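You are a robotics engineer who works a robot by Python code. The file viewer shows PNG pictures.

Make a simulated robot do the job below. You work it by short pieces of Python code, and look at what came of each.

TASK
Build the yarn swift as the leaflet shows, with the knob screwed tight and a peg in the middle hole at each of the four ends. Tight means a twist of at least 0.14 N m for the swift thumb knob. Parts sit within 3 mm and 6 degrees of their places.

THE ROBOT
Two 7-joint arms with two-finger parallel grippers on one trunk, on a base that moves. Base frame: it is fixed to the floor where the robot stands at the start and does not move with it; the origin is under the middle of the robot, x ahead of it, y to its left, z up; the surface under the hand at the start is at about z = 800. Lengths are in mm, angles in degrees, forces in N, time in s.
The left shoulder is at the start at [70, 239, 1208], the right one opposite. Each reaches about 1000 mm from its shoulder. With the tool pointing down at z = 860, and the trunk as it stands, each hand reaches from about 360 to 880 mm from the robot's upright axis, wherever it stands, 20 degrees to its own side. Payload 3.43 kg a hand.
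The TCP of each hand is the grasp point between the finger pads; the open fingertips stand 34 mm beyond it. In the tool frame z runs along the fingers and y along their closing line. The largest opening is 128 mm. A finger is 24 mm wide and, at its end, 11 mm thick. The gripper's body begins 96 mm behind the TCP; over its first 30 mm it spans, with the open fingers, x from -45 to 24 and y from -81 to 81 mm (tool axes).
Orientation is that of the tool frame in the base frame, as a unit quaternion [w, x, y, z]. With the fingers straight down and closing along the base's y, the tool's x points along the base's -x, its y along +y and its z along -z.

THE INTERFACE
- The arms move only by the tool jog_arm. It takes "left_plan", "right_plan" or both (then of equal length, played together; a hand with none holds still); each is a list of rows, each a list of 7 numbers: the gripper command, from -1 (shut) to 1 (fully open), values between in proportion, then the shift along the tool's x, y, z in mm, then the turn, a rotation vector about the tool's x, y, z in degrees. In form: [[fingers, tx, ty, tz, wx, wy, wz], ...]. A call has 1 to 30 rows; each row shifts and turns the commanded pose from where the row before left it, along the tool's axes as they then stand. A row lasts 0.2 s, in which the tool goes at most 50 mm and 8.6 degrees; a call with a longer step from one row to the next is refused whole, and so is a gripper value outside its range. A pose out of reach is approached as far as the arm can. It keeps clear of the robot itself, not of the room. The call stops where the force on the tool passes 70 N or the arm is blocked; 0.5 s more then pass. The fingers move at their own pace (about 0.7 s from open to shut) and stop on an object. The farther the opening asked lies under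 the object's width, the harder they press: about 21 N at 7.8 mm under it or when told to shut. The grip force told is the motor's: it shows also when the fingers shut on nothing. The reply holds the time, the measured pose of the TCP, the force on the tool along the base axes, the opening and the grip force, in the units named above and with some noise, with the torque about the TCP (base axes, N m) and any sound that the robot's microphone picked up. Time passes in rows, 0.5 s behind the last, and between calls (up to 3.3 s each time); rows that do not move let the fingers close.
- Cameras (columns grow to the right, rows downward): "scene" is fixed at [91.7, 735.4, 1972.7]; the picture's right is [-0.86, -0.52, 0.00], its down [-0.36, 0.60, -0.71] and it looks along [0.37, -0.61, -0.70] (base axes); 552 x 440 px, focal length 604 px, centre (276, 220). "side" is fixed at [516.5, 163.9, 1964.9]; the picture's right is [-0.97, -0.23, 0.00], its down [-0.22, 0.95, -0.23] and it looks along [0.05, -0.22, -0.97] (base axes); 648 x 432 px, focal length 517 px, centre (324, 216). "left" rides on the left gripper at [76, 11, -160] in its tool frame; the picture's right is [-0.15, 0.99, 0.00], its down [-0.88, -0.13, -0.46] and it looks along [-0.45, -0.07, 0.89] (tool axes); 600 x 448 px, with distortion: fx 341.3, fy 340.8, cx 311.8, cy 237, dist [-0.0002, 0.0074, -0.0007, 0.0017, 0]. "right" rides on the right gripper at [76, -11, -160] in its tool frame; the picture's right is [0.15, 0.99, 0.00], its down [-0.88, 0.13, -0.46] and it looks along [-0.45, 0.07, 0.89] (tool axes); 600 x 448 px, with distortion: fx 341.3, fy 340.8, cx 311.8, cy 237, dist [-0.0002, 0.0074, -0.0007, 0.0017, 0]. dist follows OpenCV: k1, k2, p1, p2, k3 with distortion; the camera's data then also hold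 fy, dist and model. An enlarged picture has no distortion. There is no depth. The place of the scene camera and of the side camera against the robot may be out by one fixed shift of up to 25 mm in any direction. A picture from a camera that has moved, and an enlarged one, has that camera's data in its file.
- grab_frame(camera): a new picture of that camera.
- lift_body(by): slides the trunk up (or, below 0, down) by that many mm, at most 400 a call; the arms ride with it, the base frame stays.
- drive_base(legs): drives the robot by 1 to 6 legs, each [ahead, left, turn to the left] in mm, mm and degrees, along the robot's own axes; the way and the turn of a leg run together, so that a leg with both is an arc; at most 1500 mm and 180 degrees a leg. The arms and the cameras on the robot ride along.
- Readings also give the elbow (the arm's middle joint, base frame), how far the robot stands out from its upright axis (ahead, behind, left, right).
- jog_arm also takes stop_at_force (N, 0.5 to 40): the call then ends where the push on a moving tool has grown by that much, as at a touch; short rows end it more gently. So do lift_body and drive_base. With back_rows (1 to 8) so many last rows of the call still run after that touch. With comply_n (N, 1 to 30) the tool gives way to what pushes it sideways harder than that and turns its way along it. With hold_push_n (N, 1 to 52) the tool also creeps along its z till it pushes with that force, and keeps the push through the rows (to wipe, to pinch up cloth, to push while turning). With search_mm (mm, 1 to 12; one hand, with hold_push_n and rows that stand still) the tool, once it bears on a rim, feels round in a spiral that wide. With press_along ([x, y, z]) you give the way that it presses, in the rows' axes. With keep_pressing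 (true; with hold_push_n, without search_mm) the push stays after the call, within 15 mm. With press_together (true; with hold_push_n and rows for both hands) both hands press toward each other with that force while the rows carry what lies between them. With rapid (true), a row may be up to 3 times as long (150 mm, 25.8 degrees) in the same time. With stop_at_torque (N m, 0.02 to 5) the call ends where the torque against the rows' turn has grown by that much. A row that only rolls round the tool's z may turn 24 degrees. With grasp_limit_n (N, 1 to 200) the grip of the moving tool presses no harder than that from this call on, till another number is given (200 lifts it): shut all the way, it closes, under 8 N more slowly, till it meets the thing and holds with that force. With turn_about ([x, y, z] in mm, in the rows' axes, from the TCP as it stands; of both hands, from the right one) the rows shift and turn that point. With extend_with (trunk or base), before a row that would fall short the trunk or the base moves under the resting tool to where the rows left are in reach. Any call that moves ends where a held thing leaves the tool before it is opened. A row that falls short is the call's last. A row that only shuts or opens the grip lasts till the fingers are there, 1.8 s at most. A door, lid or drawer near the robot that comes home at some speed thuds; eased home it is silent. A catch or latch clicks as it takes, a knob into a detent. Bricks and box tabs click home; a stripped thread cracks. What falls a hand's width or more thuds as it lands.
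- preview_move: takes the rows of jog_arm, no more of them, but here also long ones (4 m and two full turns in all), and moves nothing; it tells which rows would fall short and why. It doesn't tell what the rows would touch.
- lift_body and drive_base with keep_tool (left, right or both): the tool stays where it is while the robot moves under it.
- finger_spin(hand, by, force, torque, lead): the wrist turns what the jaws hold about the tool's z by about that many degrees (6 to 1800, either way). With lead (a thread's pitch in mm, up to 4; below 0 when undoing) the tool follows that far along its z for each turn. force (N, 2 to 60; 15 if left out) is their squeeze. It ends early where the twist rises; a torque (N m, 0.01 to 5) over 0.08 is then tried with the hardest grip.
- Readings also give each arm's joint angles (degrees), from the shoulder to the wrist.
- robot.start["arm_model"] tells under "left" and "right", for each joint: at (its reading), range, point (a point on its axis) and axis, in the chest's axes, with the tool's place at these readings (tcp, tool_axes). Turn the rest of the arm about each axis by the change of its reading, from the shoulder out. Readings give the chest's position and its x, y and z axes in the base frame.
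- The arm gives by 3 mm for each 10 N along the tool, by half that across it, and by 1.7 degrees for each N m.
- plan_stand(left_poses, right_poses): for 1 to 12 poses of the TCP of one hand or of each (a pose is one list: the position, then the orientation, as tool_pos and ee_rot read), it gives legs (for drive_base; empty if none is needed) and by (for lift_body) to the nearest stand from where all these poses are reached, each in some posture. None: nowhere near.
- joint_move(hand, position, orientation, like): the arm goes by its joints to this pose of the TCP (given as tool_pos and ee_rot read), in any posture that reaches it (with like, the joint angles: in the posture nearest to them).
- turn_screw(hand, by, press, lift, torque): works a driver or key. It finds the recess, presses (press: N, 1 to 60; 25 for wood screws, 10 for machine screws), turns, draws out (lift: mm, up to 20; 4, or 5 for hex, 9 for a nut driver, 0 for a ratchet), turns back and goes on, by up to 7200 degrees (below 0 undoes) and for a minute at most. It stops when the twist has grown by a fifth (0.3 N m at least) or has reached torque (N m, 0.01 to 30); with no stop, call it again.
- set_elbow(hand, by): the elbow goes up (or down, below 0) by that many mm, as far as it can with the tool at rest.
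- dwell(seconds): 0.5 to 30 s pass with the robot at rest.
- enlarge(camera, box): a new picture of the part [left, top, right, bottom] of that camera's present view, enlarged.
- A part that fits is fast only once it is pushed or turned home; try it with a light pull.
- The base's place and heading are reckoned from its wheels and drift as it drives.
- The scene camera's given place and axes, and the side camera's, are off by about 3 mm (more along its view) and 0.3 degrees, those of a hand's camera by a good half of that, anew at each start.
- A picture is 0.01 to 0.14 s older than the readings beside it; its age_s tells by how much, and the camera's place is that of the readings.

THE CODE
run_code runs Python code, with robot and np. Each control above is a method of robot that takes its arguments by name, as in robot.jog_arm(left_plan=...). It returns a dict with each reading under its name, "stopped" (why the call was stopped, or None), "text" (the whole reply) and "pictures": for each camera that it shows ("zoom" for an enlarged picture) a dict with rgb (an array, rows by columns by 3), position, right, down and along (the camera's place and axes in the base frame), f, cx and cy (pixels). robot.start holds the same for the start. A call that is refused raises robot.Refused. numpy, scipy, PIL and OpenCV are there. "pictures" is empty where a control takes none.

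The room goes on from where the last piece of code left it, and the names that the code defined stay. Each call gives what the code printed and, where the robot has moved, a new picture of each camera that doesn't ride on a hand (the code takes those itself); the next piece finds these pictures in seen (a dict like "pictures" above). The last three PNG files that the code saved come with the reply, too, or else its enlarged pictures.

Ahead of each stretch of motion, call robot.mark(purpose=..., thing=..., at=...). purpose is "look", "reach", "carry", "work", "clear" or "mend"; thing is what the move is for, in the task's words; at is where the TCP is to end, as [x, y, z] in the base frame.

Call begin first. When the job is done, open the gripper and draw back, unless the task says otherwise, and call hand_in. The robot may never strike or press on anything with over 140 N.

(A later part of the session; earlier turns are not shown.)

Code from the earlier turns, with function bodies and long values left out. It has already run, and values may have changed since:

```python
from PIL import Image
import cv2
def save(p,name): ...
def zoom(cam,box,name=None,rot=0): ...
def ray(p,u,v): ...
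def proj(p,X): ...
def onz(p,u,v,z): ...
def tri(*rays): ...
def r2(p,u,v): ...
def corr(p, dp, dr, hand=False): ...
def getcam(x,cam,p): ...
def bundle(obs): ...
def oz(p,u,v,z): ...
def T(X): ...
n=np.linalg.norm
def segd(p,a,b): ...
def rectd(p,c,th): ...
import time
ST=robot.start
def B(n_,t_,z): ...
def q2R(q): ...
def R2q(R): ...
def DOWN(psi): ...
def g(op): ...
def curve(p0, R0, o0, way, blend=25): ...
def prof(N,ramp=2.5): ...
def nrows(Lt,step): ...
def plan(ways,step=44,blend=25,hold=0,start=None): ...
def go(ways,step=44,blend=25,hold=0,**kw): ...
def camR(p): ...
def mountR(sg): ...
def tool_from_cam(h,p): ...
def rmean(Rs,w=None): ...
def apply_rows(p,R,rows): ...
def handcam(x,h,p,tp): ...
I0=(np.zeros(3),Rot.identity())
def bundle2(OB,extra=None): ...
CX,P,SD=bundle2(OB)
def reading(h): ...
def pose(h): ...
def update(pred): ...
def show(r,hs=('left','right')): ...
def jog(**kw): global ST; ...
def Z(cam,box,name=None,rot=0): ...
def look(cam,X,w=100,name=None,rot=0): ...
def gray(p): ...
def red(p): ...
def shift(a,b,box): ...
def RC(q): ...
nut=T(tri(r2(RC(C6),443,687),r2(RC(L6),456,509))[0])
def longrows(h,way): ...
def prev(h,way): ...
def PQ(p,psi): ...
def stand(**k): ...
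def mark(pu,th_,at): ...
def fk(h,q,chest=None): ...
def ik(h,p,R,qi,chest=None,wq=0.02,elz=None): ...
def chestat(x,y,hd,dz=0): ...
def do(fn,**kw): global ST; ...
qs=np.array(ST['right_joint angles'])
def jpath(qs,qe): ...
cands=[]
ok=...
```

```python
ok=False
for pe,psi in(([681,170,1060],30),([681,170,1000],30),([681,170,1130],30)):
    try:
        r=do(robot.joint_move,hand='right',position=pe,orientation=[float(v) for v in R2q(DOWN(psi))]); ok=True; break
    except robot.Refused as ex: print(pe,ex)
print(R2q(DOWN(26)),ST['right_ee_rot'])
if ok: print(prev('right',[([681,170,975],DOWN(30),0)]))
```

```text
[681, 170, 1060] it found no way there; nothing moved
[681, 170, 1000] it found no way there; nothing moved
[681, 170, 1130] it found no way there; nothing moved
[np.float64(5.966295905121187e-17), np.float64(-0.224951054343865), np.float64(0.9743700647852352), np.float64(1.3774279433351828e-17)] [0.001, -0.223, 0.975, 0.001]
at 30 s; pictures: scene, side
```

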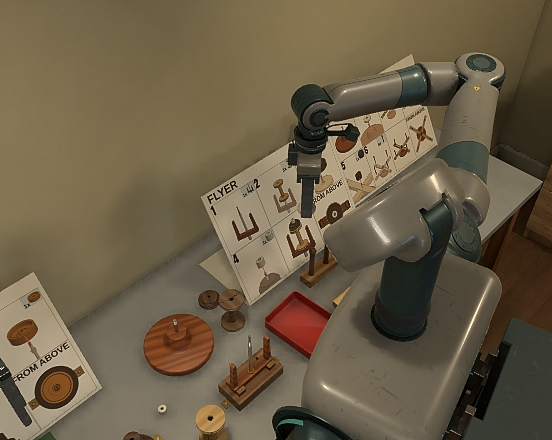

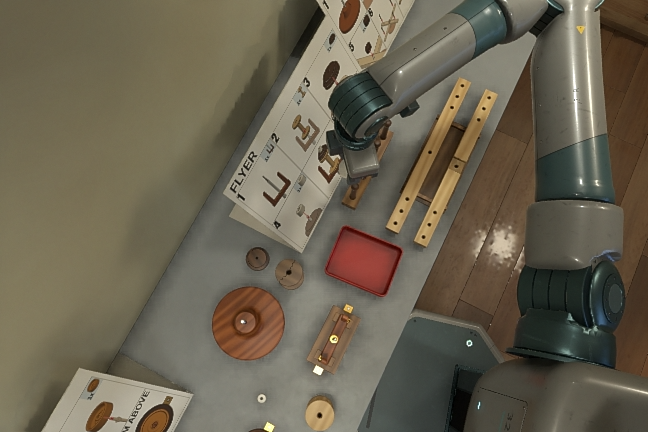

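```python
p0,R0=pose('right'); t0=time.time()
res={}
for dz in(-90,-40,0,60):
  for dx,dy in((-40,-40),(-80,0),(-60,-70),(-120,-20),(0,-100),(-100,-100),(-20,-160),(-160,-100)):
    way=[(p0+[dx,dy,dz],DOWN(27),0),([681,170,1000],DOWN(30),0)]
    tx=robot.preview_move(**plan({'right':way},blend=20))['text']; res[dx,dy,dz]=tx; print(dx,dy,dz,tx[:130])
print(time.time()-t0)
```

```text
-40 -40 -90 right hand would fall short: row 12, 13, 14, 15 (row 12: joint 1, 2 at its end (1 is at the shoulder); short by 14.0 mm and 0.0 de
-80 0 -90 right hand would fall short: row 12, 13, 14, 15 (row 12: joint 1, 2 at its end (1 is at the shoulder); short by 18.0 mm and 0.0 de
-60 -70 -90 right hand would fall short: row 13, 14, 15, 16 (row 13: joint 1, 2 at its end (1 is at the shoulder); short by 12.0 mm and 0.0 de
-120 -20 -90 right hand would fall short: row 5 (row 5: joint 4 at its end (1 is at the shoulder); short by 21.0 mm and 0.0 degrees; another po
0 -100 -90 right hand would fall short: row 13, 14, 15, 16 (row 13: joint 1, 2 at its end (1 is at the shoulder); short by 9.0 mm and 0.0 deg
-100 -100 -90 right hand would fall short: row 15, 16, 17, 18 (row 15: joint 1, 2 at its end (1 is at the shoulder); short by 12.0 mm and 0.0 de
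-20 -160 -90 right hand would fall short: row 16, 17, 18, 19 (row 16: joint 1, 2 at its end (1 is at the shoulder); short by 11.0 mm and 0.0 de
-160 -100 -90 every row is in reach
-40 -40 -40 right hand would fall short: row 11, 12, 13, 14 (row 11: joint 1, 2 at its end (1 is at the shoulder); short by 8.0 mm and 0.0 deg
-80 0 -40 right hand would fall short: row 11, 12, 13, 14 (row 11: joint 1, 2 at its end (1 is at the shoulder); short by 9.0 mm and 0.0 deg
-60 -70 -40 right hand would fall short: row 12, 13, 14, 15 (row 12: joint 1, 2 at its end (1 is at the shoulder); short by 5.0 mm and 0.0 deg
-120 -20 -40 right hand would fall short: row 4, 5 (row 4: joint 4 at its end (1 is at the shoulder); short by 12.0 mm and 0.0 degrees; another
0 -100 -40 right hand would fall short: row 13, 14, 15, 16 (row 13: joint 1, 2 at its end (1 is at the shoulder); short by 8.0 mm and 0.0 deg
-100 -100 -40 right hand would fall short: row 14, 15, 16, 17 (row 14: joint 1, 2 at its end (1 is at the shoulder); short by 5.0 mm and 0.0 deg
-20 -160 -40 right hand would fall short: row 15, 16, 17, 18 (row 15: joint 1, 2 at its end (1 is at the shoulder); short by 5.0 mm and 0.0 deg
-160 -100 -40 right hand would fall short: row 9 (row 9: joint 4 at its end (1 is at the shoulder); short by 44.0 mm and 0.0 degrees; another po
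-40 -40 0 right hand would fall short: row 11, 12, 13, 14 (row 11: joint 1, 2 at its end (1 is at the shoulder); short by 6.0 mm and 0.0 deg
-80 0 0 right hand would fall short: row 11, 12, 13, 14 (row 11: joint 1, 2 at its end (1 is at the shoulder); short by 6.0 mm and 0.0 deg
-60 -70 0 right hand would fall short: row 13, 14, 15 (row 13: joint 1, 2 at its end (1 is at the shoulder); short by 45.0 mm and 0.0 degree
-120 -20 0 right hand would fall short: row 4, 5 (row 4: joint 4 at its end (1 is at the shoulder); short by 14.0 mm and 0.0 degrees; another
0 -100 0 right hand would fall short: row 13, 14, 15, 16 (row 13: joint 1, 2 at its end (1 is at the shoulder); short by 5.0 mm and 0.0 deg
-100 -100 0 right hand would fall short: row 15, 16, 17 (row 15: joint 1, 2 at its end (1 is at the shoulder); short by 46.0 mm and 0.0 degree
-20 -160 0 right hand would fall short: row 16, 17, 18 (row 16: joint 1, 2 at its end (1 is at the shoulder); short by 45.0 mm and 0.0 degree
-160 -100 0 right hand would fall short: row 9, 17, 18, 19 (row 9: joint 4 at its end (1 is at the shoulder); short by 44.0 mm and 0.0 degrees
-40 -40 60 right hand would fall short: row 13, 14, 15 (row 13: joint 1, 2 at its end (1 is at the shoulder); short by 43.0 mm and 0.0 degree
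-80 0 60 right hand would fall short: row 12, 13, 14, 15 (row 12: joint 1, 2 at its end (1 is at the shoulder); short by 5.0 mm and 0.0 deg
-60 -70 60 right hand would fall short: row 14, 15, 16 (row 14: joint 1, 2 at its end (1 is at the shoulder); short by 44.0 mm and 0.0 degree
-120 -20 60 right hand would fall short: row 5, 14, 15, 16 (row 5: joint 4 at its end (1 is at the shoulder); short by 10.0 mm and 0.0 degrees
0 -100 60 right hand would fall short: row 14, 15, 16 (row 14: joint 1, 2 at its end (1 is at the shoulder); short by 42.0 mm and 0.0 degree
-100 -100 60 right hand would fall short: row 16, 17, 18 (row 16: joint 1, 2 at its end (1 is at the shoulder); short by 44.0 mm and 0.0 degree
-20 -160 60 right hand would fall short: row 17, 18, 19 (row 17: joint 1, 2 at its end (1 is at the shoulder); short by 44.0 mm and 0.0 degree
-160 -100 60 right hand would fall short: row 17, 18, 19, 20 (row 17: joint 1, 2 at its end (1 is at the shoulder); short by 5.0 mm and 0.0 deg
17.14246916770935
at 30 s; pictures: scene, side
```

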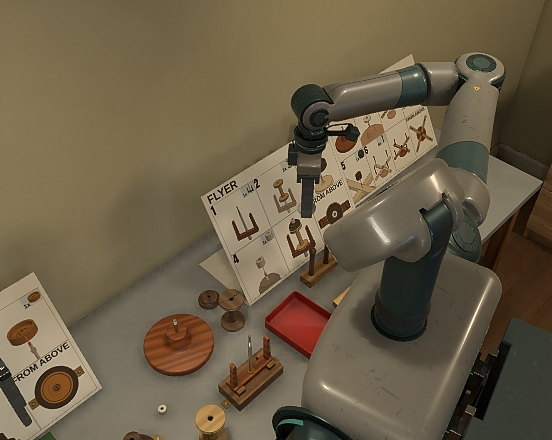

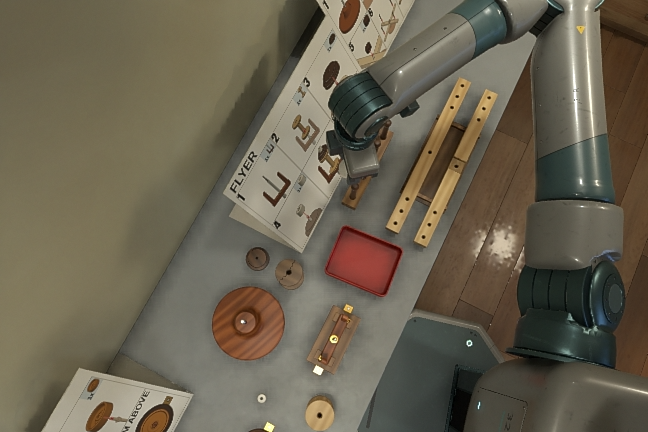

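```python
def okp(way,**k): return robot.preview_move(**plan({'right':way},**k))['text'].startswith('every')
for dz in(-60,-90,-120,-150):
    print('dz',dz)
    for dx in(-80,-100,-120,-140,-160,-180):
        print(dx,''.join('#' if okp([(p0+[dx,dy,dz],DOWN(27),0),([520,-40,990],DOWN(28),0),([681,170,985],DOWN(30),0)],blend=20) else '.' for dy in(-20,-45,-70,-95,-120,-145,-170)))
```

```text
dz -60
-80 .......
-100 .......
-120 .......
-140 ......#
-160 ....###
-180 .....##
dz -90
-80 .......
-100 ....###
-120 ......#
-140 ....###
-160 ....###
-180 .....##
dz -120
-80 ..#####
-100 .##.###
-120 .######
-140 ..#####
-160 ...####
-180 ....###
dz -150
-80 ..#####
-100 #######
-120 #######
-140 .######
-160 ...####
-180 ....###
at 30 s; pictures: scene, side
```

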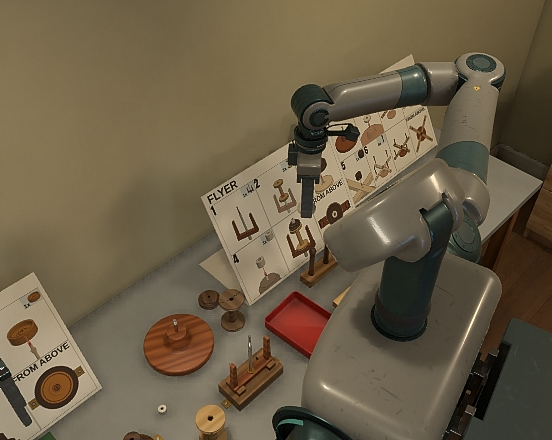

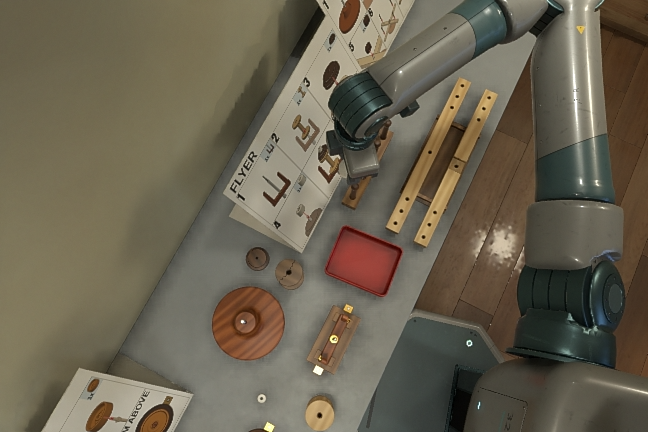

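```python
def gor(way,step=44,blend=25,hold=0,pre=None,**kw):
    pl=plan({'right':way},step,blend,hold)
    if pre: pl['right_plan']=pre+pl['right_plan']
    tx=robot.preview_move(**pl)['text']
    if not tx.startswith('every'): raise RuntimeError(tx)
    print('rows',len(pl['right_plan'])); return jog(**pl,**kw)
way=[(p0+[-115,-70,-135],DOWN(27),0),([520,-40,990],DOWN(28),0),([681,170,980],DOWN(30),0)]
gor(way,blend=20)
R14=look('right',[681,170,915],160,'a.png'); R15=Z('right',[0,0,600,448],'b.png'); C12=look('scene',[681,170,925],80,'c.png')
print(proj(R14,[681.3,169.9,901.3])*2)
```

```text
rows 18
right meas-pred [-0.07  1.3   0.4 ] [ 0.15 -0.02  0.06]
stop# 9 t 36.0 stopped: None
right [680.95 170.98 980.3 ] ypr [29.95 -0.07 -0.09] F [0.1, -1.5, -0.1] Tq [0.01, 0.05, 0.03] open 40.4 20.8 
  j [71.0, 29.1, -75.5, 110.0, 75.6, -100.1, 47.3] elb [571.6, -145.6, 1164.8]
[[594.09 401.5 ]]
at 36 s; pictures: scene, side, a.png, b.png, c.png
```

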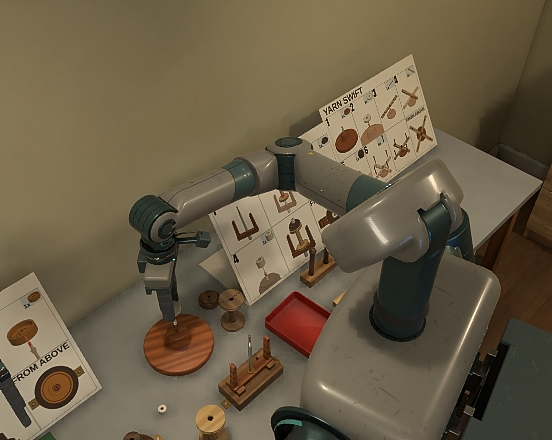

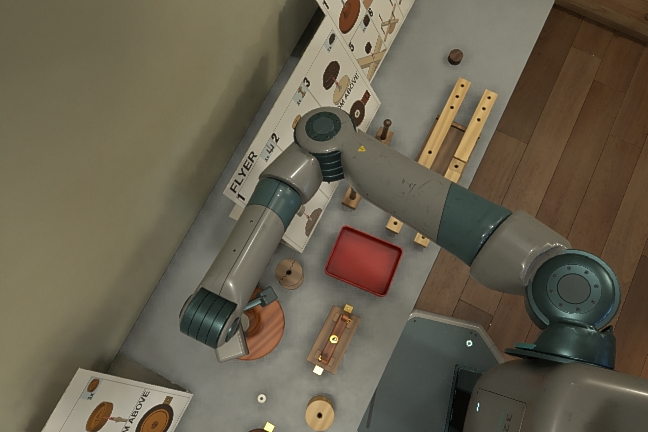

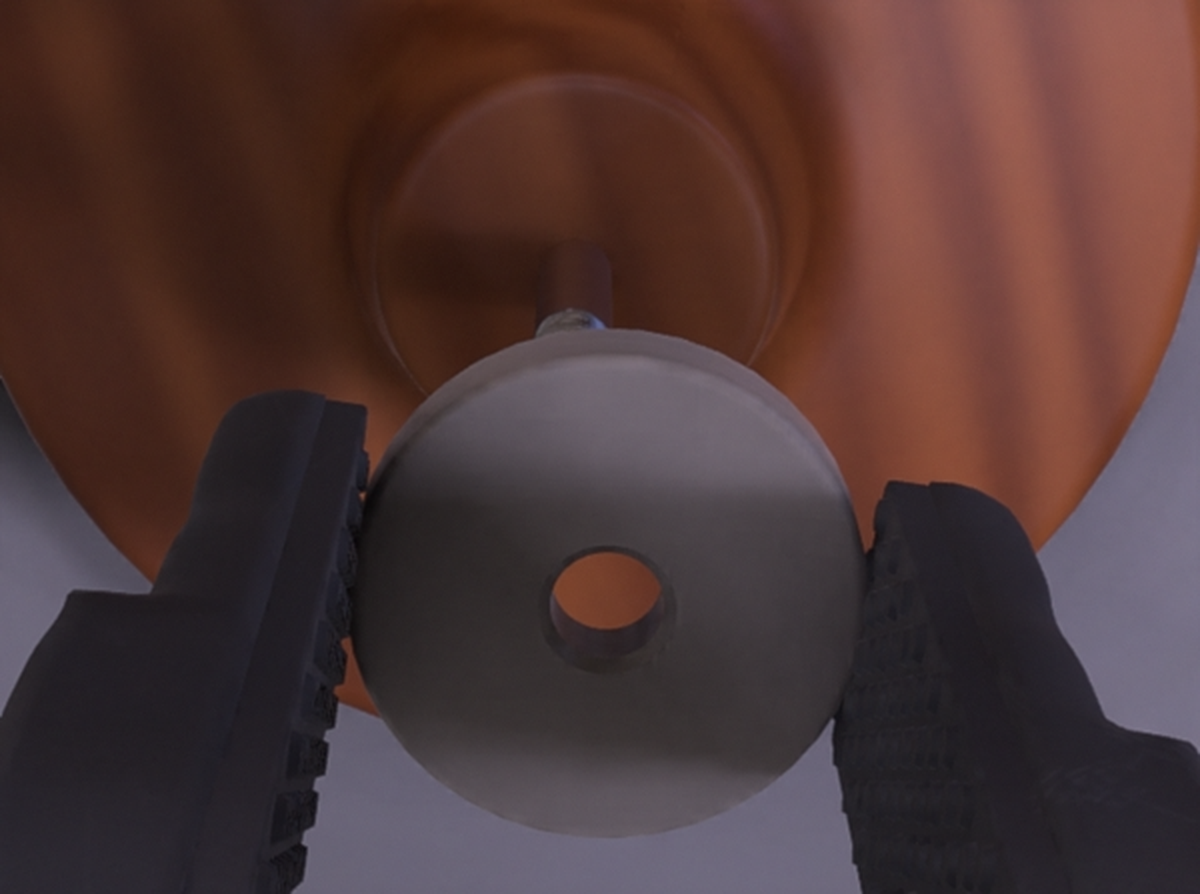

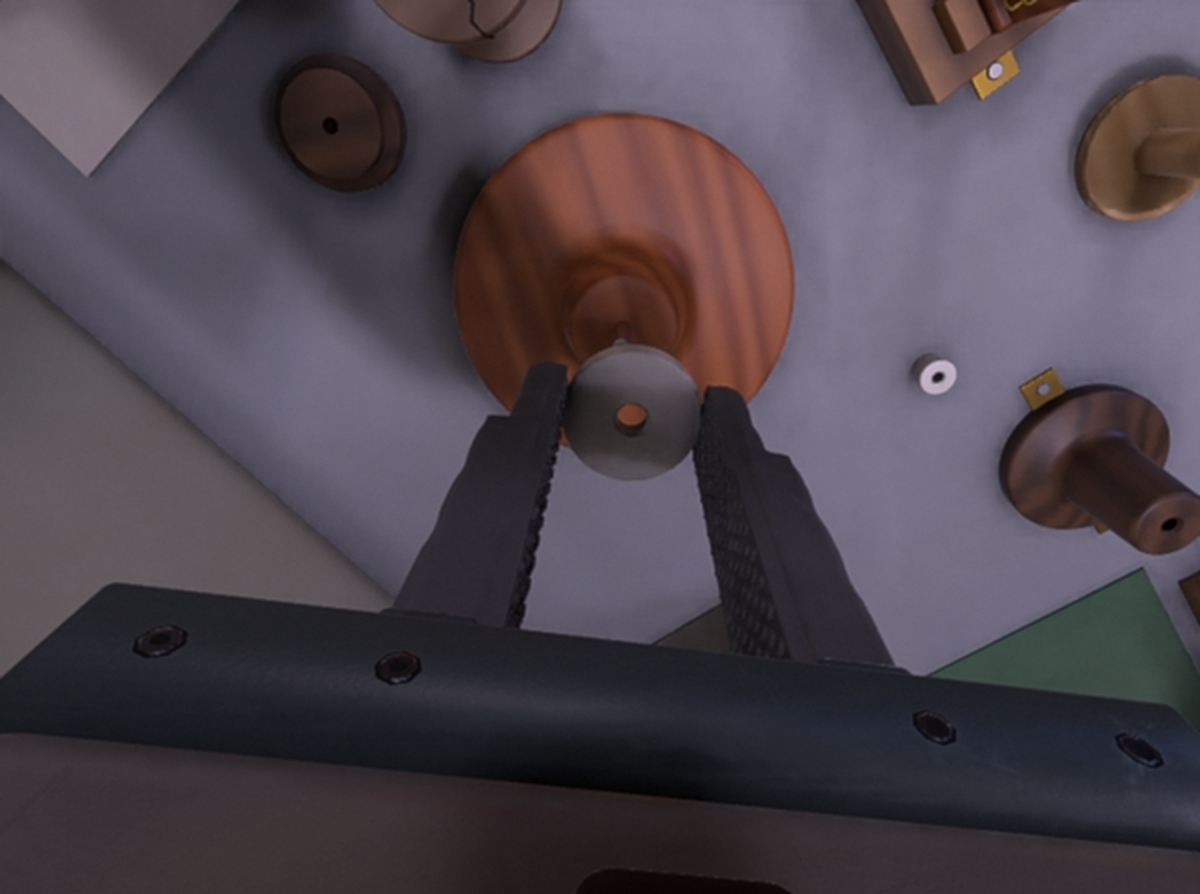

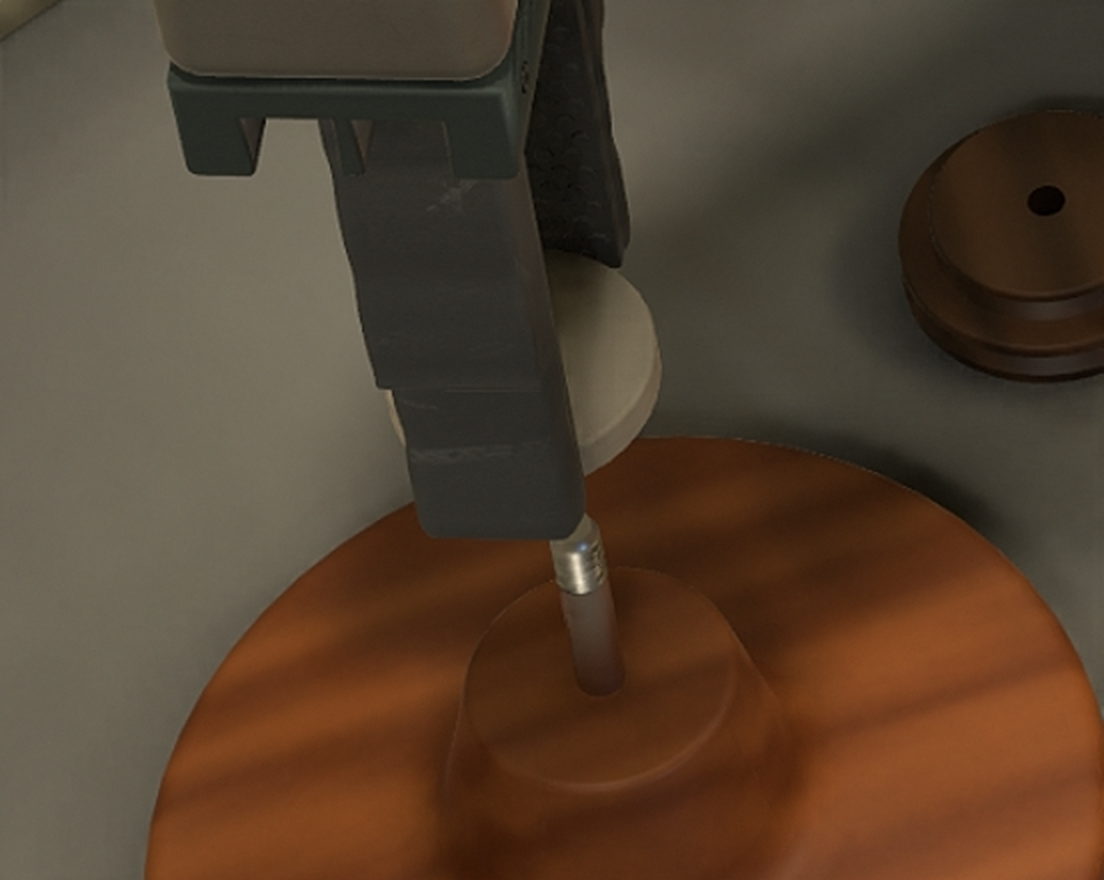

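```python
def totool(X,h='right'): p,R=pose(h); return R.inv().apply(np.array(X)-p)
def fromtool(x,h='right'): p,R=pose(h); return p+R.apply(x)
def ontool(q,u,v,z):
    c=handcam(CX,q['cam'],q['raw'],I0); return onz(c,u/2,v/2,z)
def overlay(q,circles,name,pts=(),gain=1.0):
    im=np.clip(np.asarray(q['rgb']).astype(float)*gain,0,255).astype('uint8'); im=cv2.resize(im,None,fx=2,fy=2,interpolation=cv2.INTER_CUBIC)
    for c,r in circles:
        a=np.linspace(0,2*np.pi,36,endpoint=False); X=np.array(c)+r*np.stack([np.cos(a),np.sin(a),0*a],1)
        for u,v in proj(q,X)*2: cv2.circle(im,(int(round(u)),int(round(v))),1,(0,255,0),-1)
    for X in pts:
        u,v=proj(q,X)[0]*2; cv2.drawMarker(im,(int(round(u)),int(round(v))),(0,255,255),cv2.MARKER_CROSS,12,1)
    Image.fromarray(im).save(name)
hub=oz(R14,575.5,274,860.6); wt=ontool(R14,608,609,29.7); print('hub',hub,'washer in tool',wt,fromtool(wt))
print('whorl',oz(R15,331,125,816.6)-P['whorl'],'nut',oz(R15,938,377,813.1)-B(*nut))
overlay(R14,[(hub,23),(hub,4),(hub+[0,0,28],4),(fromtool(wt),21),(fromtool(wt),5.5)],'a.png',gain=1.6)
off=hub-[681.3,169.85,860.6]; print(off)
overlay(C12,[([681.3,169.85,860.6],23),(fromtool(wt)-off,21),(fromtool(wt)-off-[0,0,7],21)],'b.png',gain=1.6)
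```

```text
hub [681.41 167.32 860.6 ] washer in tool [-0.86  0.26 29.7 ] [681.6  171.59 950.6 ]
whorl [-0.6  -2.83 -0.03] nut [-0.12 -3.   -0.01]
[ 0.11 -2.53  0.  ]
at 36 s; pictures: a.png, b.png
```

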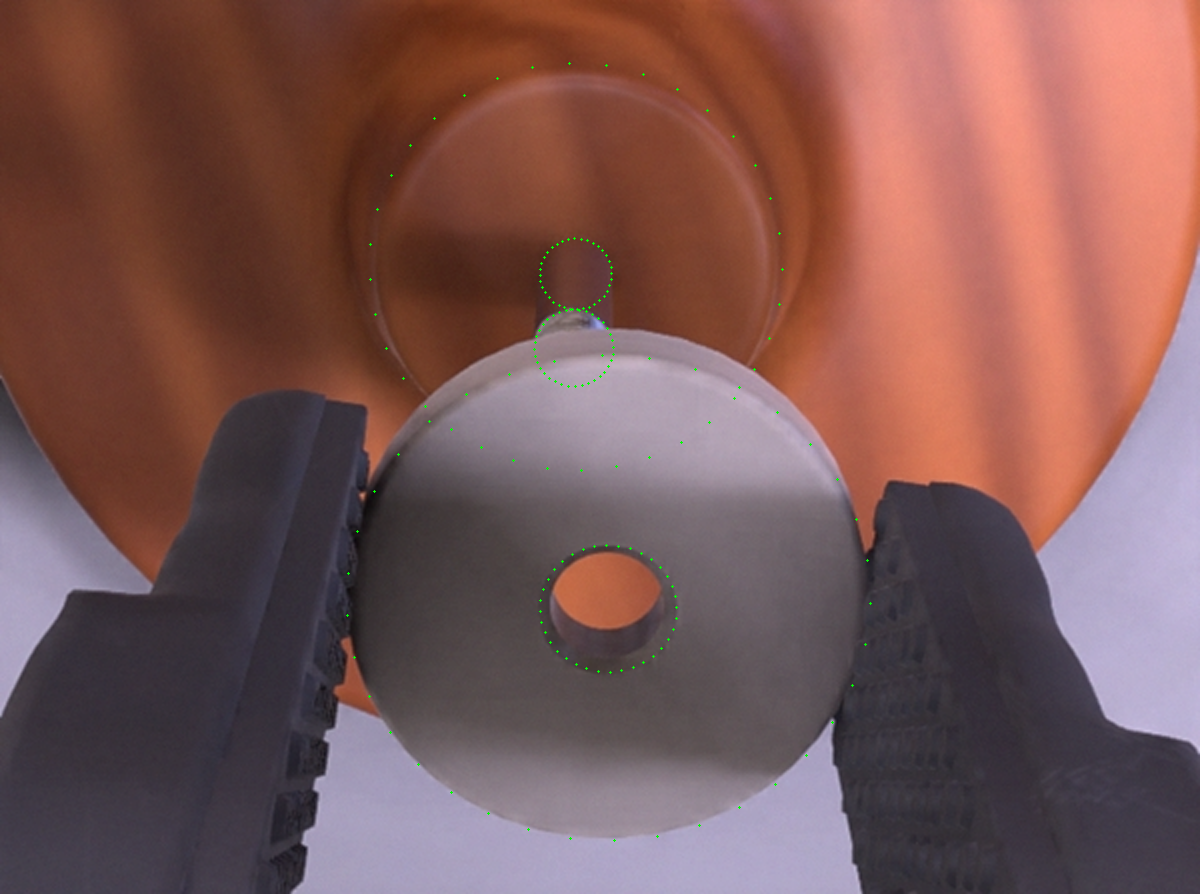

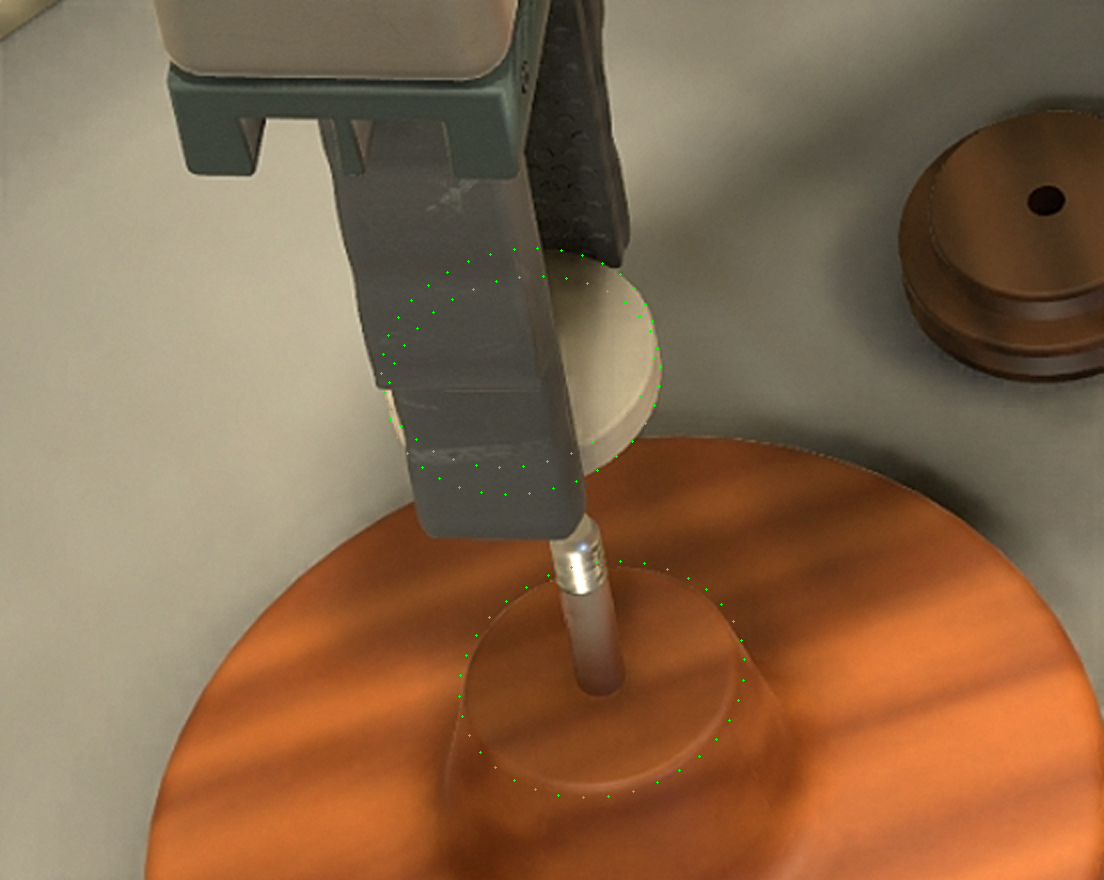

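```python
OFF=np.array([0,-2.7,0]); SPN=np.array([681.4,167.3,0])
Rw=DOWN(30); tgt=SPN+[0,0,911.5]-Rw.apply(wt); print(tgt)
gor([(tgt,Rw,0)],step=18)
R16=look('right',SPN+[0,0,905],100,'a.png'); C13=look('scene',SPN+[0,0,890],70)
overlay(R16,[(SPN+[0,0,901.5],3),(SPN+[0,0,860.6],22.3),(fromtool(wt),5.5)],'a.png',gain=1.8)
overlay(C13,[(SPN-OFF+[0,0,fromtool(wt)[2]],21)],'b.png',gain=1.5)
```

```text
[680.78 166.64 941.2 ]
rows 4
right meas-pred [ 1.18 -0.2   0.74] [ 0.14  0.01 -0.1 ]
stop# 10 t 37.7 stopped: None
right [681.37 166.54 941.57] ypr [30.05 -0.03 -0.06] F [-0.2, -0.5, 0.0] Tq [0.01, 0.0, -0.02] open 40.4 21.2 
  j [67.8, 29.7, -77.2, 108.7, 71.9, -97.3, 45.4] elb [564.6, -151.7, 1147.2]
at 38 s; pictures: scene, side, a.png, b.png
```

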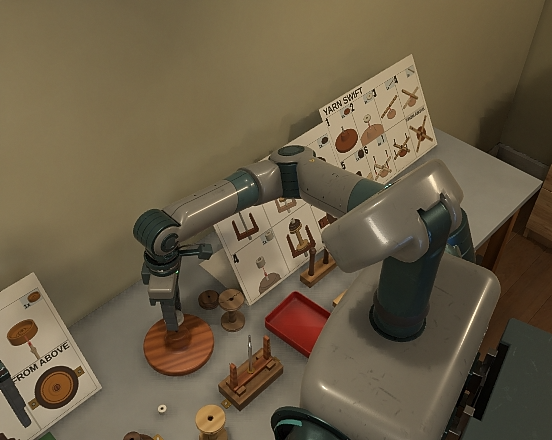

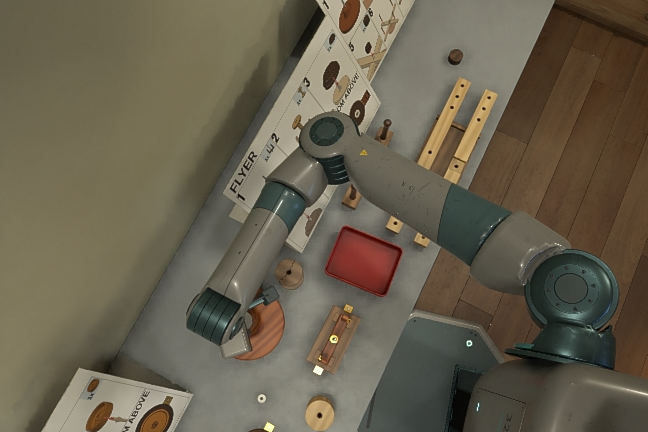

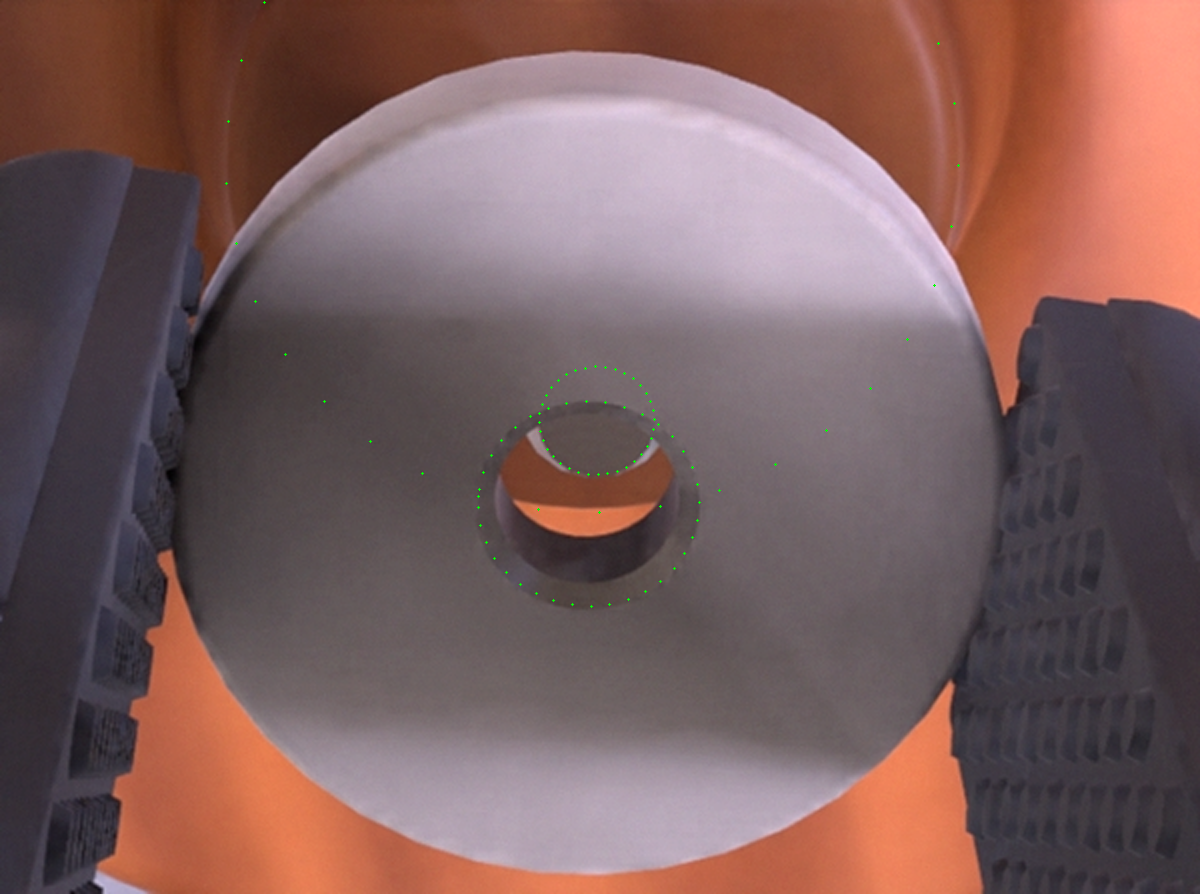

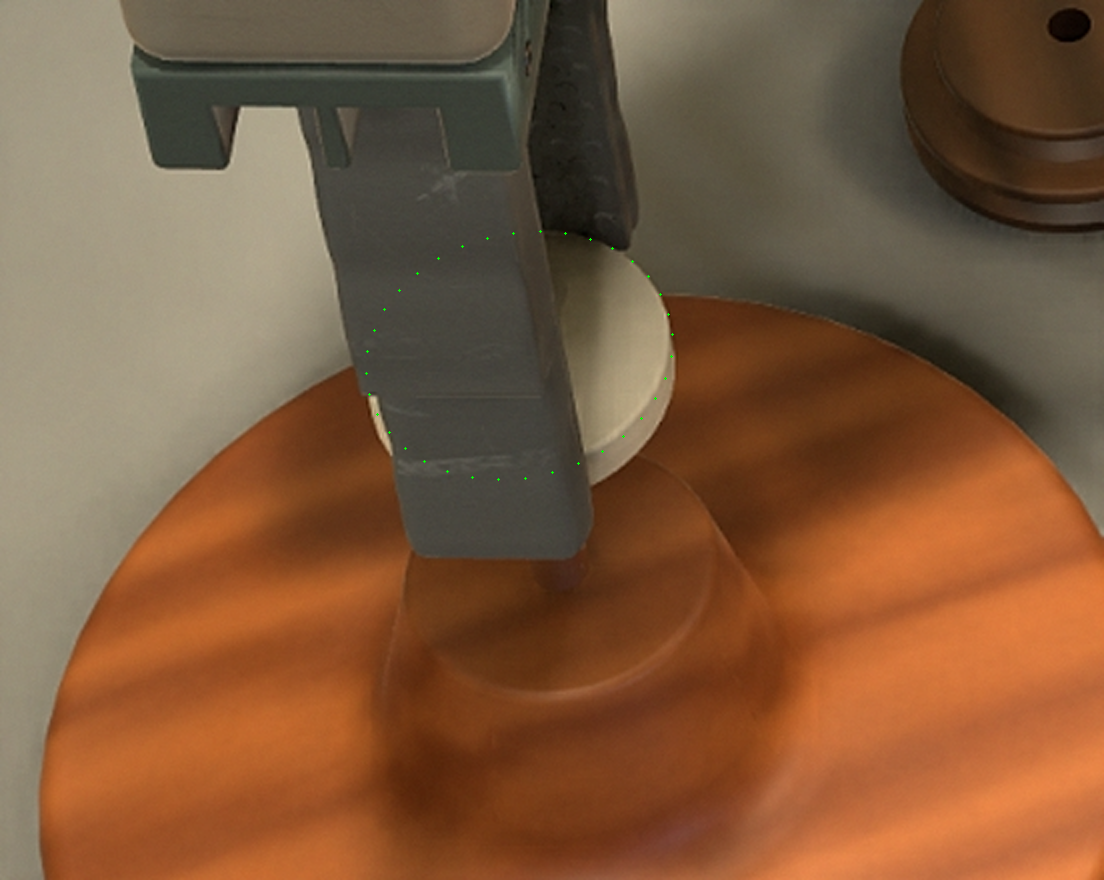

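```python
p0,R0=pose('right')
gor([([681.0,166.6,936],R0,0),([681.0,166.6,896.3],R0,0)],step=5,blend=0,hold=2,stop_at_force=4)
R17=look('right',SPN+[0,0,880],130,'a.png'); C14=look('scene',SPN+[0,0,870],60,'b.png')
```

```text
rows 14
stop# 11 t 41.0 stopped: stopped in row 14 (right hand): the force on the tool changed by as much as was asked; the commanded pose now lies on the row's line, as far along as the tool got
right [681.07 166.67 898.63] ypr [30.14 -0.   -0.14] F [-0.4, -0.1, 0.7] Tq [-0.04, 0.04, 0.02] open 40.5 21.1 
  j [64.4, 29.4, -79.0, 106.4, 68.0, -94.2, 43.8] elb [553.1, -147.8, 1123.8]
left_mean force : [0.47, -0.22, -0.42]
right_mean force : [-0.77, 0.5, 3.64]
stopped in row 14 (right hand) : the force on the tool changed by as much as was asked; the commanded pose now lies on the row's line, as far along as the tool got
at 41 s; pictures: scene, side, a.png, b.png
```

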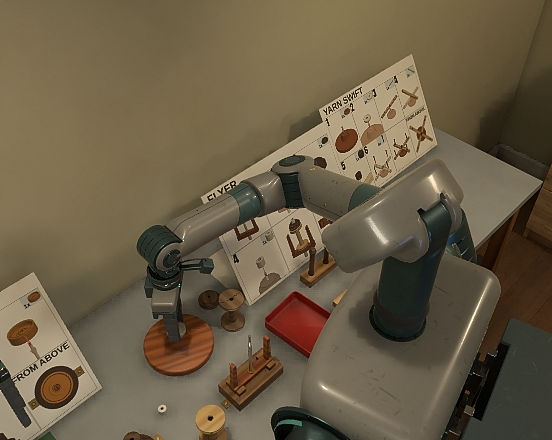

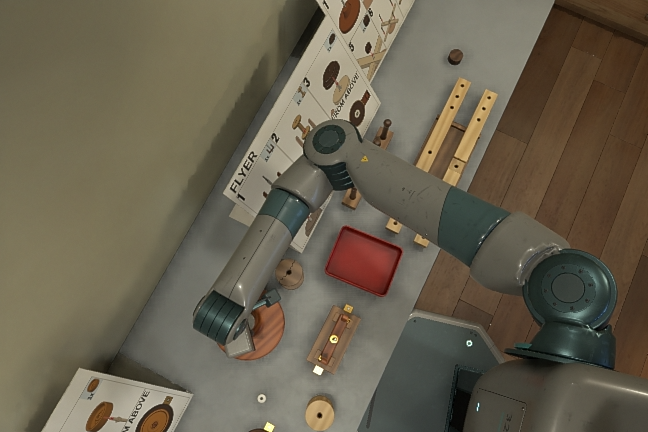

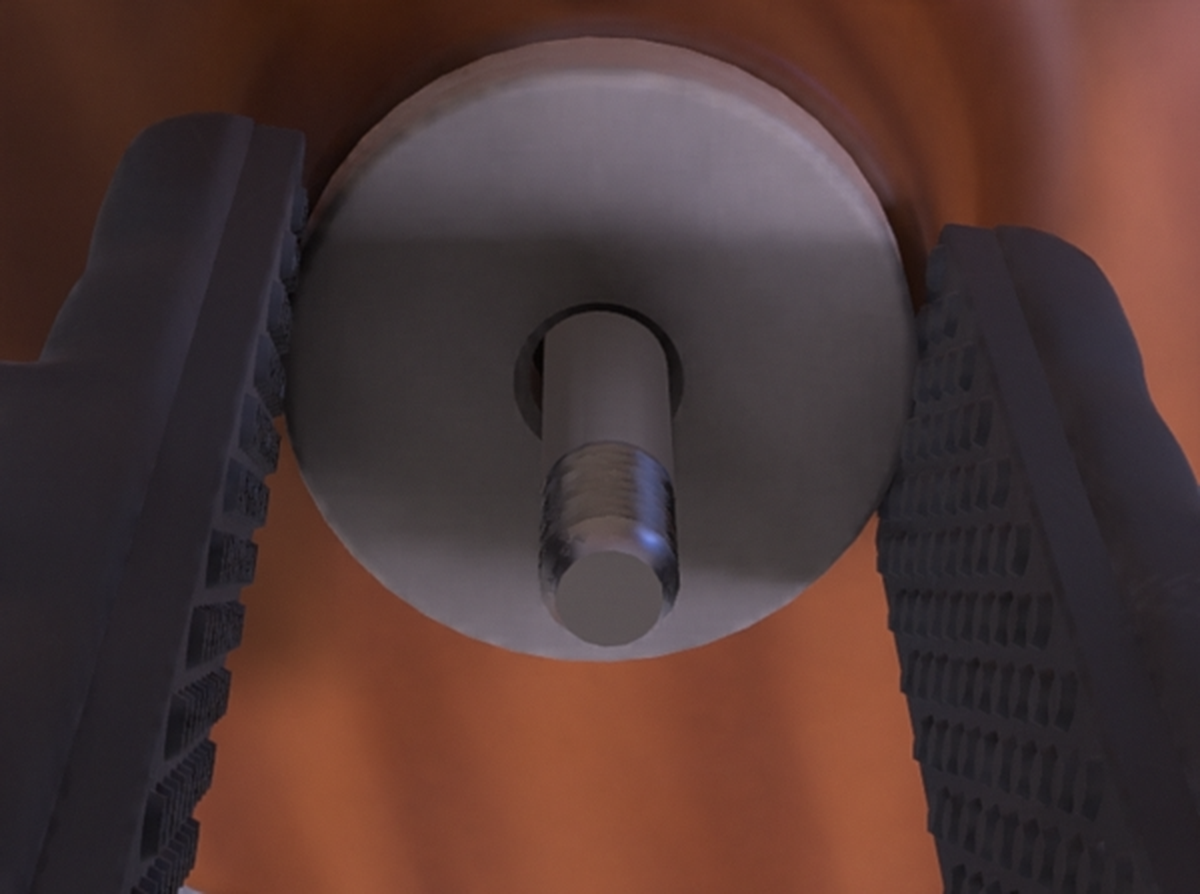

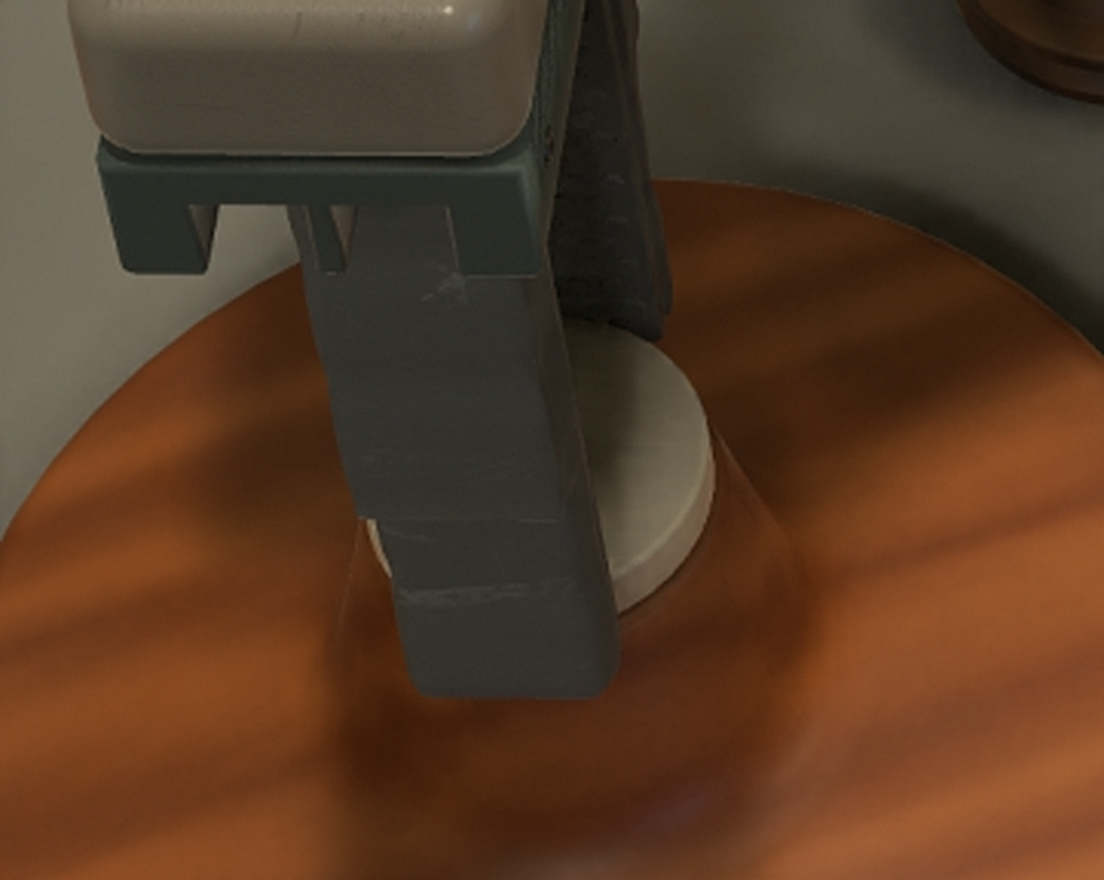

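```python
CYL=[((584.5,195.3),31,889),((396.8,419.6),31,889),((437,226),14,932),((437,322),14,932),((437,276),5,979),((476,551),20,880)]+[((543,t_),11,916) for t_ in(-201,-146,-91,-36)]
def clear_pts(X):
    Y=np.array([T(x-OFF) for x in X]); d={}
    for (c,r,h) in CYL:
        dh=np.maximum(n(Y[:,:2]-c,axis=1)-r,0); d[c]=np.hypot(dh,np.maximum(Y[:,2]-h,0)).min()
    for nm,n0,t0_,t1_ in(('flyerL',589,-286,136),('leaf3',652,515,940),('swiftL',633,-735,-320)):
        a=np.array([n0,800.]); b=np.array([n0+150,1068.])
        dd=np.array([segd(y[[0,2]],a,b) for y in Y]); dt=np.maximum(np.maximum(t0_-Y[:,1],Y[:,1]-t1_),0); d[nm]=np.hypot(dd,dt).min()
    d['wall']=842-Y[:,0].max()
    d['trunk']=np.hypot(np.maximum(abs(X[:,0]-132)-160,0),np.maximum(abs(X[:,1]-274)-180,0)).min()
    return d
BAR=np.array([[x,y,z] for x in np.linspace(-210,210,29) for y in(-16,16) for z in(18,35)])
HAND=np.array([[x,y,z] for x in(-12,12) for y in(-42,0,42) for z in(34,0,-40)]+[[x,y,z] for x in(-55,24) for y in(-75,0,75) for z in(-96,-140)]+[[95,-11,-140]])
def check(way,pts,start=None,blend=25):
    u,Pp,sl,_=curve(*(start or pose('right')),0,way,blend); m={}
    for i in list(range(0,1000,14))+[999]:
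        for k,v in clear_pts(Pp[i]+sl(min(u[i],u[-1])).apply(pts)).items(): m[k]=min(m.get(k,1e9),v)
    return {k:round(v) for k,v in m.items() if v<70}
def BO(n_,t_,z): return B(n_,t_,z)+OFF
p0,R0=pose('right'); LC=P['Lc']+OFF; LC[2]=0
w1=[(p0+[0,0,85],R0,56),(BO(520,130,985),DOWN(45),52),(BO(400,-120,950),DOWN(68),50),(LC+[0,0,900],DOWN(76),50)]
w2=[(LC+[0,0,960],DOWN(76),0),(BO(490,0,1000),DOWN(70),0),(BO(540,335,1000),DOWN(100),0),(SPN+[0,0,985],DOWN(120),0)]
w2b=[(LC+[0,0,950],DOWN(76),0),(BO(440,0,1045),DOWN(84),0),(BO(530,310,1045),DOWN(114),0),(SPN+[0,0,990],DOWN(120),0)]
print(check(w1,HAND))
for w in(w2,w2b):
    print(check(w+[(SPN+[0,0,903],DOWN(120),0)],np.r_[BAR,HAND],(LC+[0,0,848],DOWN(76))))
    print(prev('right',w1+[(LC+[0,0,848],DOWN(76),0)]+w+[(SPN+[0,0,903],DOWN(120),0)]))
```

```text
{(584.5, 195.3): 61, (437, 226): 63, (543, -91): 63, (543, -36): 43}
{(584.5, 195.3): 66, (396.8, 419.6): 52, (437, 226): 44, (437, 322): 40, (437, 276): 37, (476, 551): 40, (543, -201): 62, (543, -146): 51, (543, -91): 49, (543, -36): 48, 'flyerL': 12, 'wall': 64}
right hand would fall short: row 3, 4 (row 3: joint 4 at its end (1 is at the shoulder); short by 198.0 mm and 16.0 degrees; another posture of the arm reaches the last pose; with extend_with the robot looks for a place from which the rows are in reach)
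{(584.5, 195.3): 66, (396.8, 419.6): 52, (437, 276): 31, (476, 551): 40, 'flyerL': 12, 'wall': 64}
right hand would fall short: row 3, 4, 7, 8, 9, 10 (row 3: joint 4 at its end (1 is at the shoulder); short by 198.0 mm and 16.0 degrees; another posture of the arm reaches the last pose; with extend_with the robot looks for a place from which the rows are in reach)
at 41 s; pictures: scene, side
```

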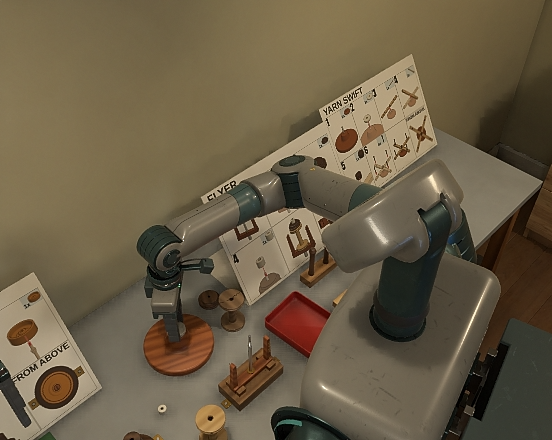

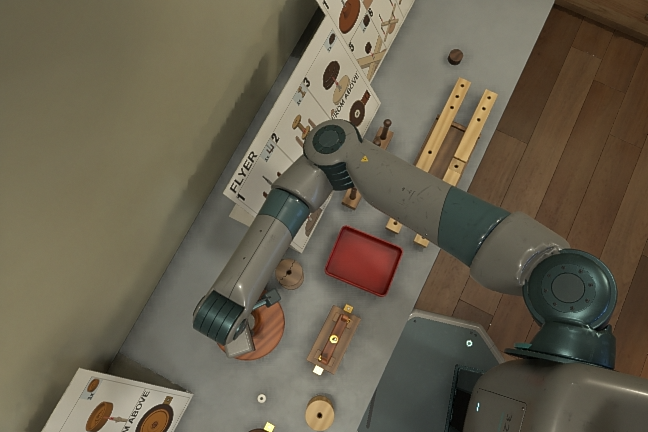

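```python
w1=[(p0+[0,0,90],R0,56),(BO(545,130,995),DOWN(45),52),(BO(500,-50,990),DOWN(60),50),(BO(420,-170,950),DOWN(72),50),(LC+[0,0,900],DOWN(76),50)]
w2=[(LC+[0,0,900],DOWN(76),0),(BO(420,-170,975),DOWN(74),0),(BO(510,-40,1000),DOWN(72),0),(BO(540,130,1000),DOWN(76),0),(BO(545,270,1000),DOWN(88),0),(BO(560,350,1000),DOWN(116),0),(SPN+[0,0,985],DOWN(120),0)]
print(check(w1,HAND))
print(check(w2+[(SPN+[0,0,903],DOWN(120),0)],np.r_[BAR,HAND],(LC+[0,0,848],DOWN(76))))
print(prev('right',w1+[(LC+[0,0,848],DOWN(76),0)]+w2+[(SPN+[0,0,903],DOWN(120),0)]))
print(robot.preview_move(**plan({'right':w1},blend=40))['text'])
```

```text
{(584.5, 195.3): 68, (543, -201): 66, (543, -146): 41, (543, -91): 31, (543, -36): 39, 'flyerL': 70}
{(584.5, 195.3): 66, (396.8, 419.6): 52, (437, 226): 60, (437, 322): 70, (437, 276): 60, (476, 551): 40, (543, -201): 50, (543, -146): 49, (543, -91): 43, (543, -36): 46, 'flyerL': 13, 'wall': 64}
every row is in reach
every row is in reach
at 41 s; pictures: scene, side
```

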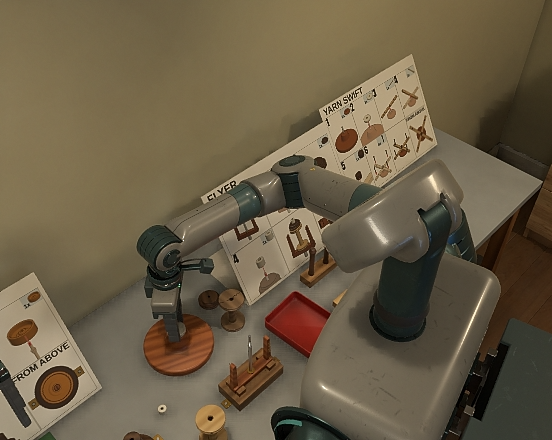

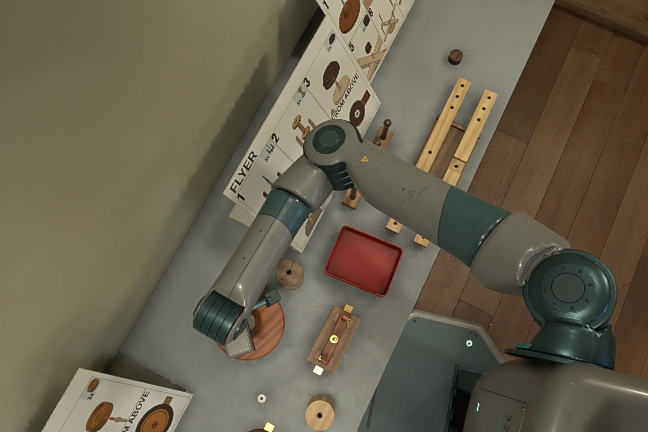

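```python
w1=[(p0+[0,0,90],R0,56),(BO(545,130,1000),DOWN(45),52),(BO(495,-50,1000),DOWN(60),50),(BO(420,-170,960),DOWN(72),50),(LC+[0,0,900],DOWN(76),50)]
mark('clear','washer',p0)
jog(right_plan=[[g(56),0,0,0,0,0,0]])
mark('reach','lower swift arm (notch up)',LC+[0,0,848])
gor(w1,blend=40)
R18=look('right',LC+[0,0,821],150,'a.png'); R19=Z('right',[0,0,600,448],'b.png'); C15=look('scene',SPN+[0,0,875],60,'c.png')
print(proj(R18,LC+[0,0,821.4])*2)
```

```text
right meas-pred [ 1.38 -0.05 -1.09] [0.05 0.09 0.  ]
stop# 12 t 41.6 stopped: None
right [681.76 166.65 898.09] ypr [30.14  0.02 -0.19] F [-0.5, -0.3, -0.2] Tq [0.02, 0.0, -0.03] open 56.9 0.0 
  j [64.5, 29.4, -79.0, 106.3, 68.0, -94.3, 43.6] elb [556.2, -146.0, 1127.2]
left_mean force : [-0.22, 0.28, -0.15]
right_mean force : [-0.1, -0.07, -0.25]
rows 20
right meas-pred [-0.15  0.67 -1.47] [-0.47 -0.11 -0.05]
stop# 13 t 46.8 stopped: None
right [ 296.34 -292.17  898.89] ypr [76.03  0.32  0.17] F [-0.3, 0.1, 0.0] Tq [-0.04, -0.04, -0.01] open 50.5 0.0 
  j [51.6, 115.8, -101.4, 133.4, 66.9, -45.9, -51.1] elb [68.0, -364.7, 1376.6]
[[596.85 448.56]]
at 47 s; pictures: scene, side, a.png, b.png, c.png
```

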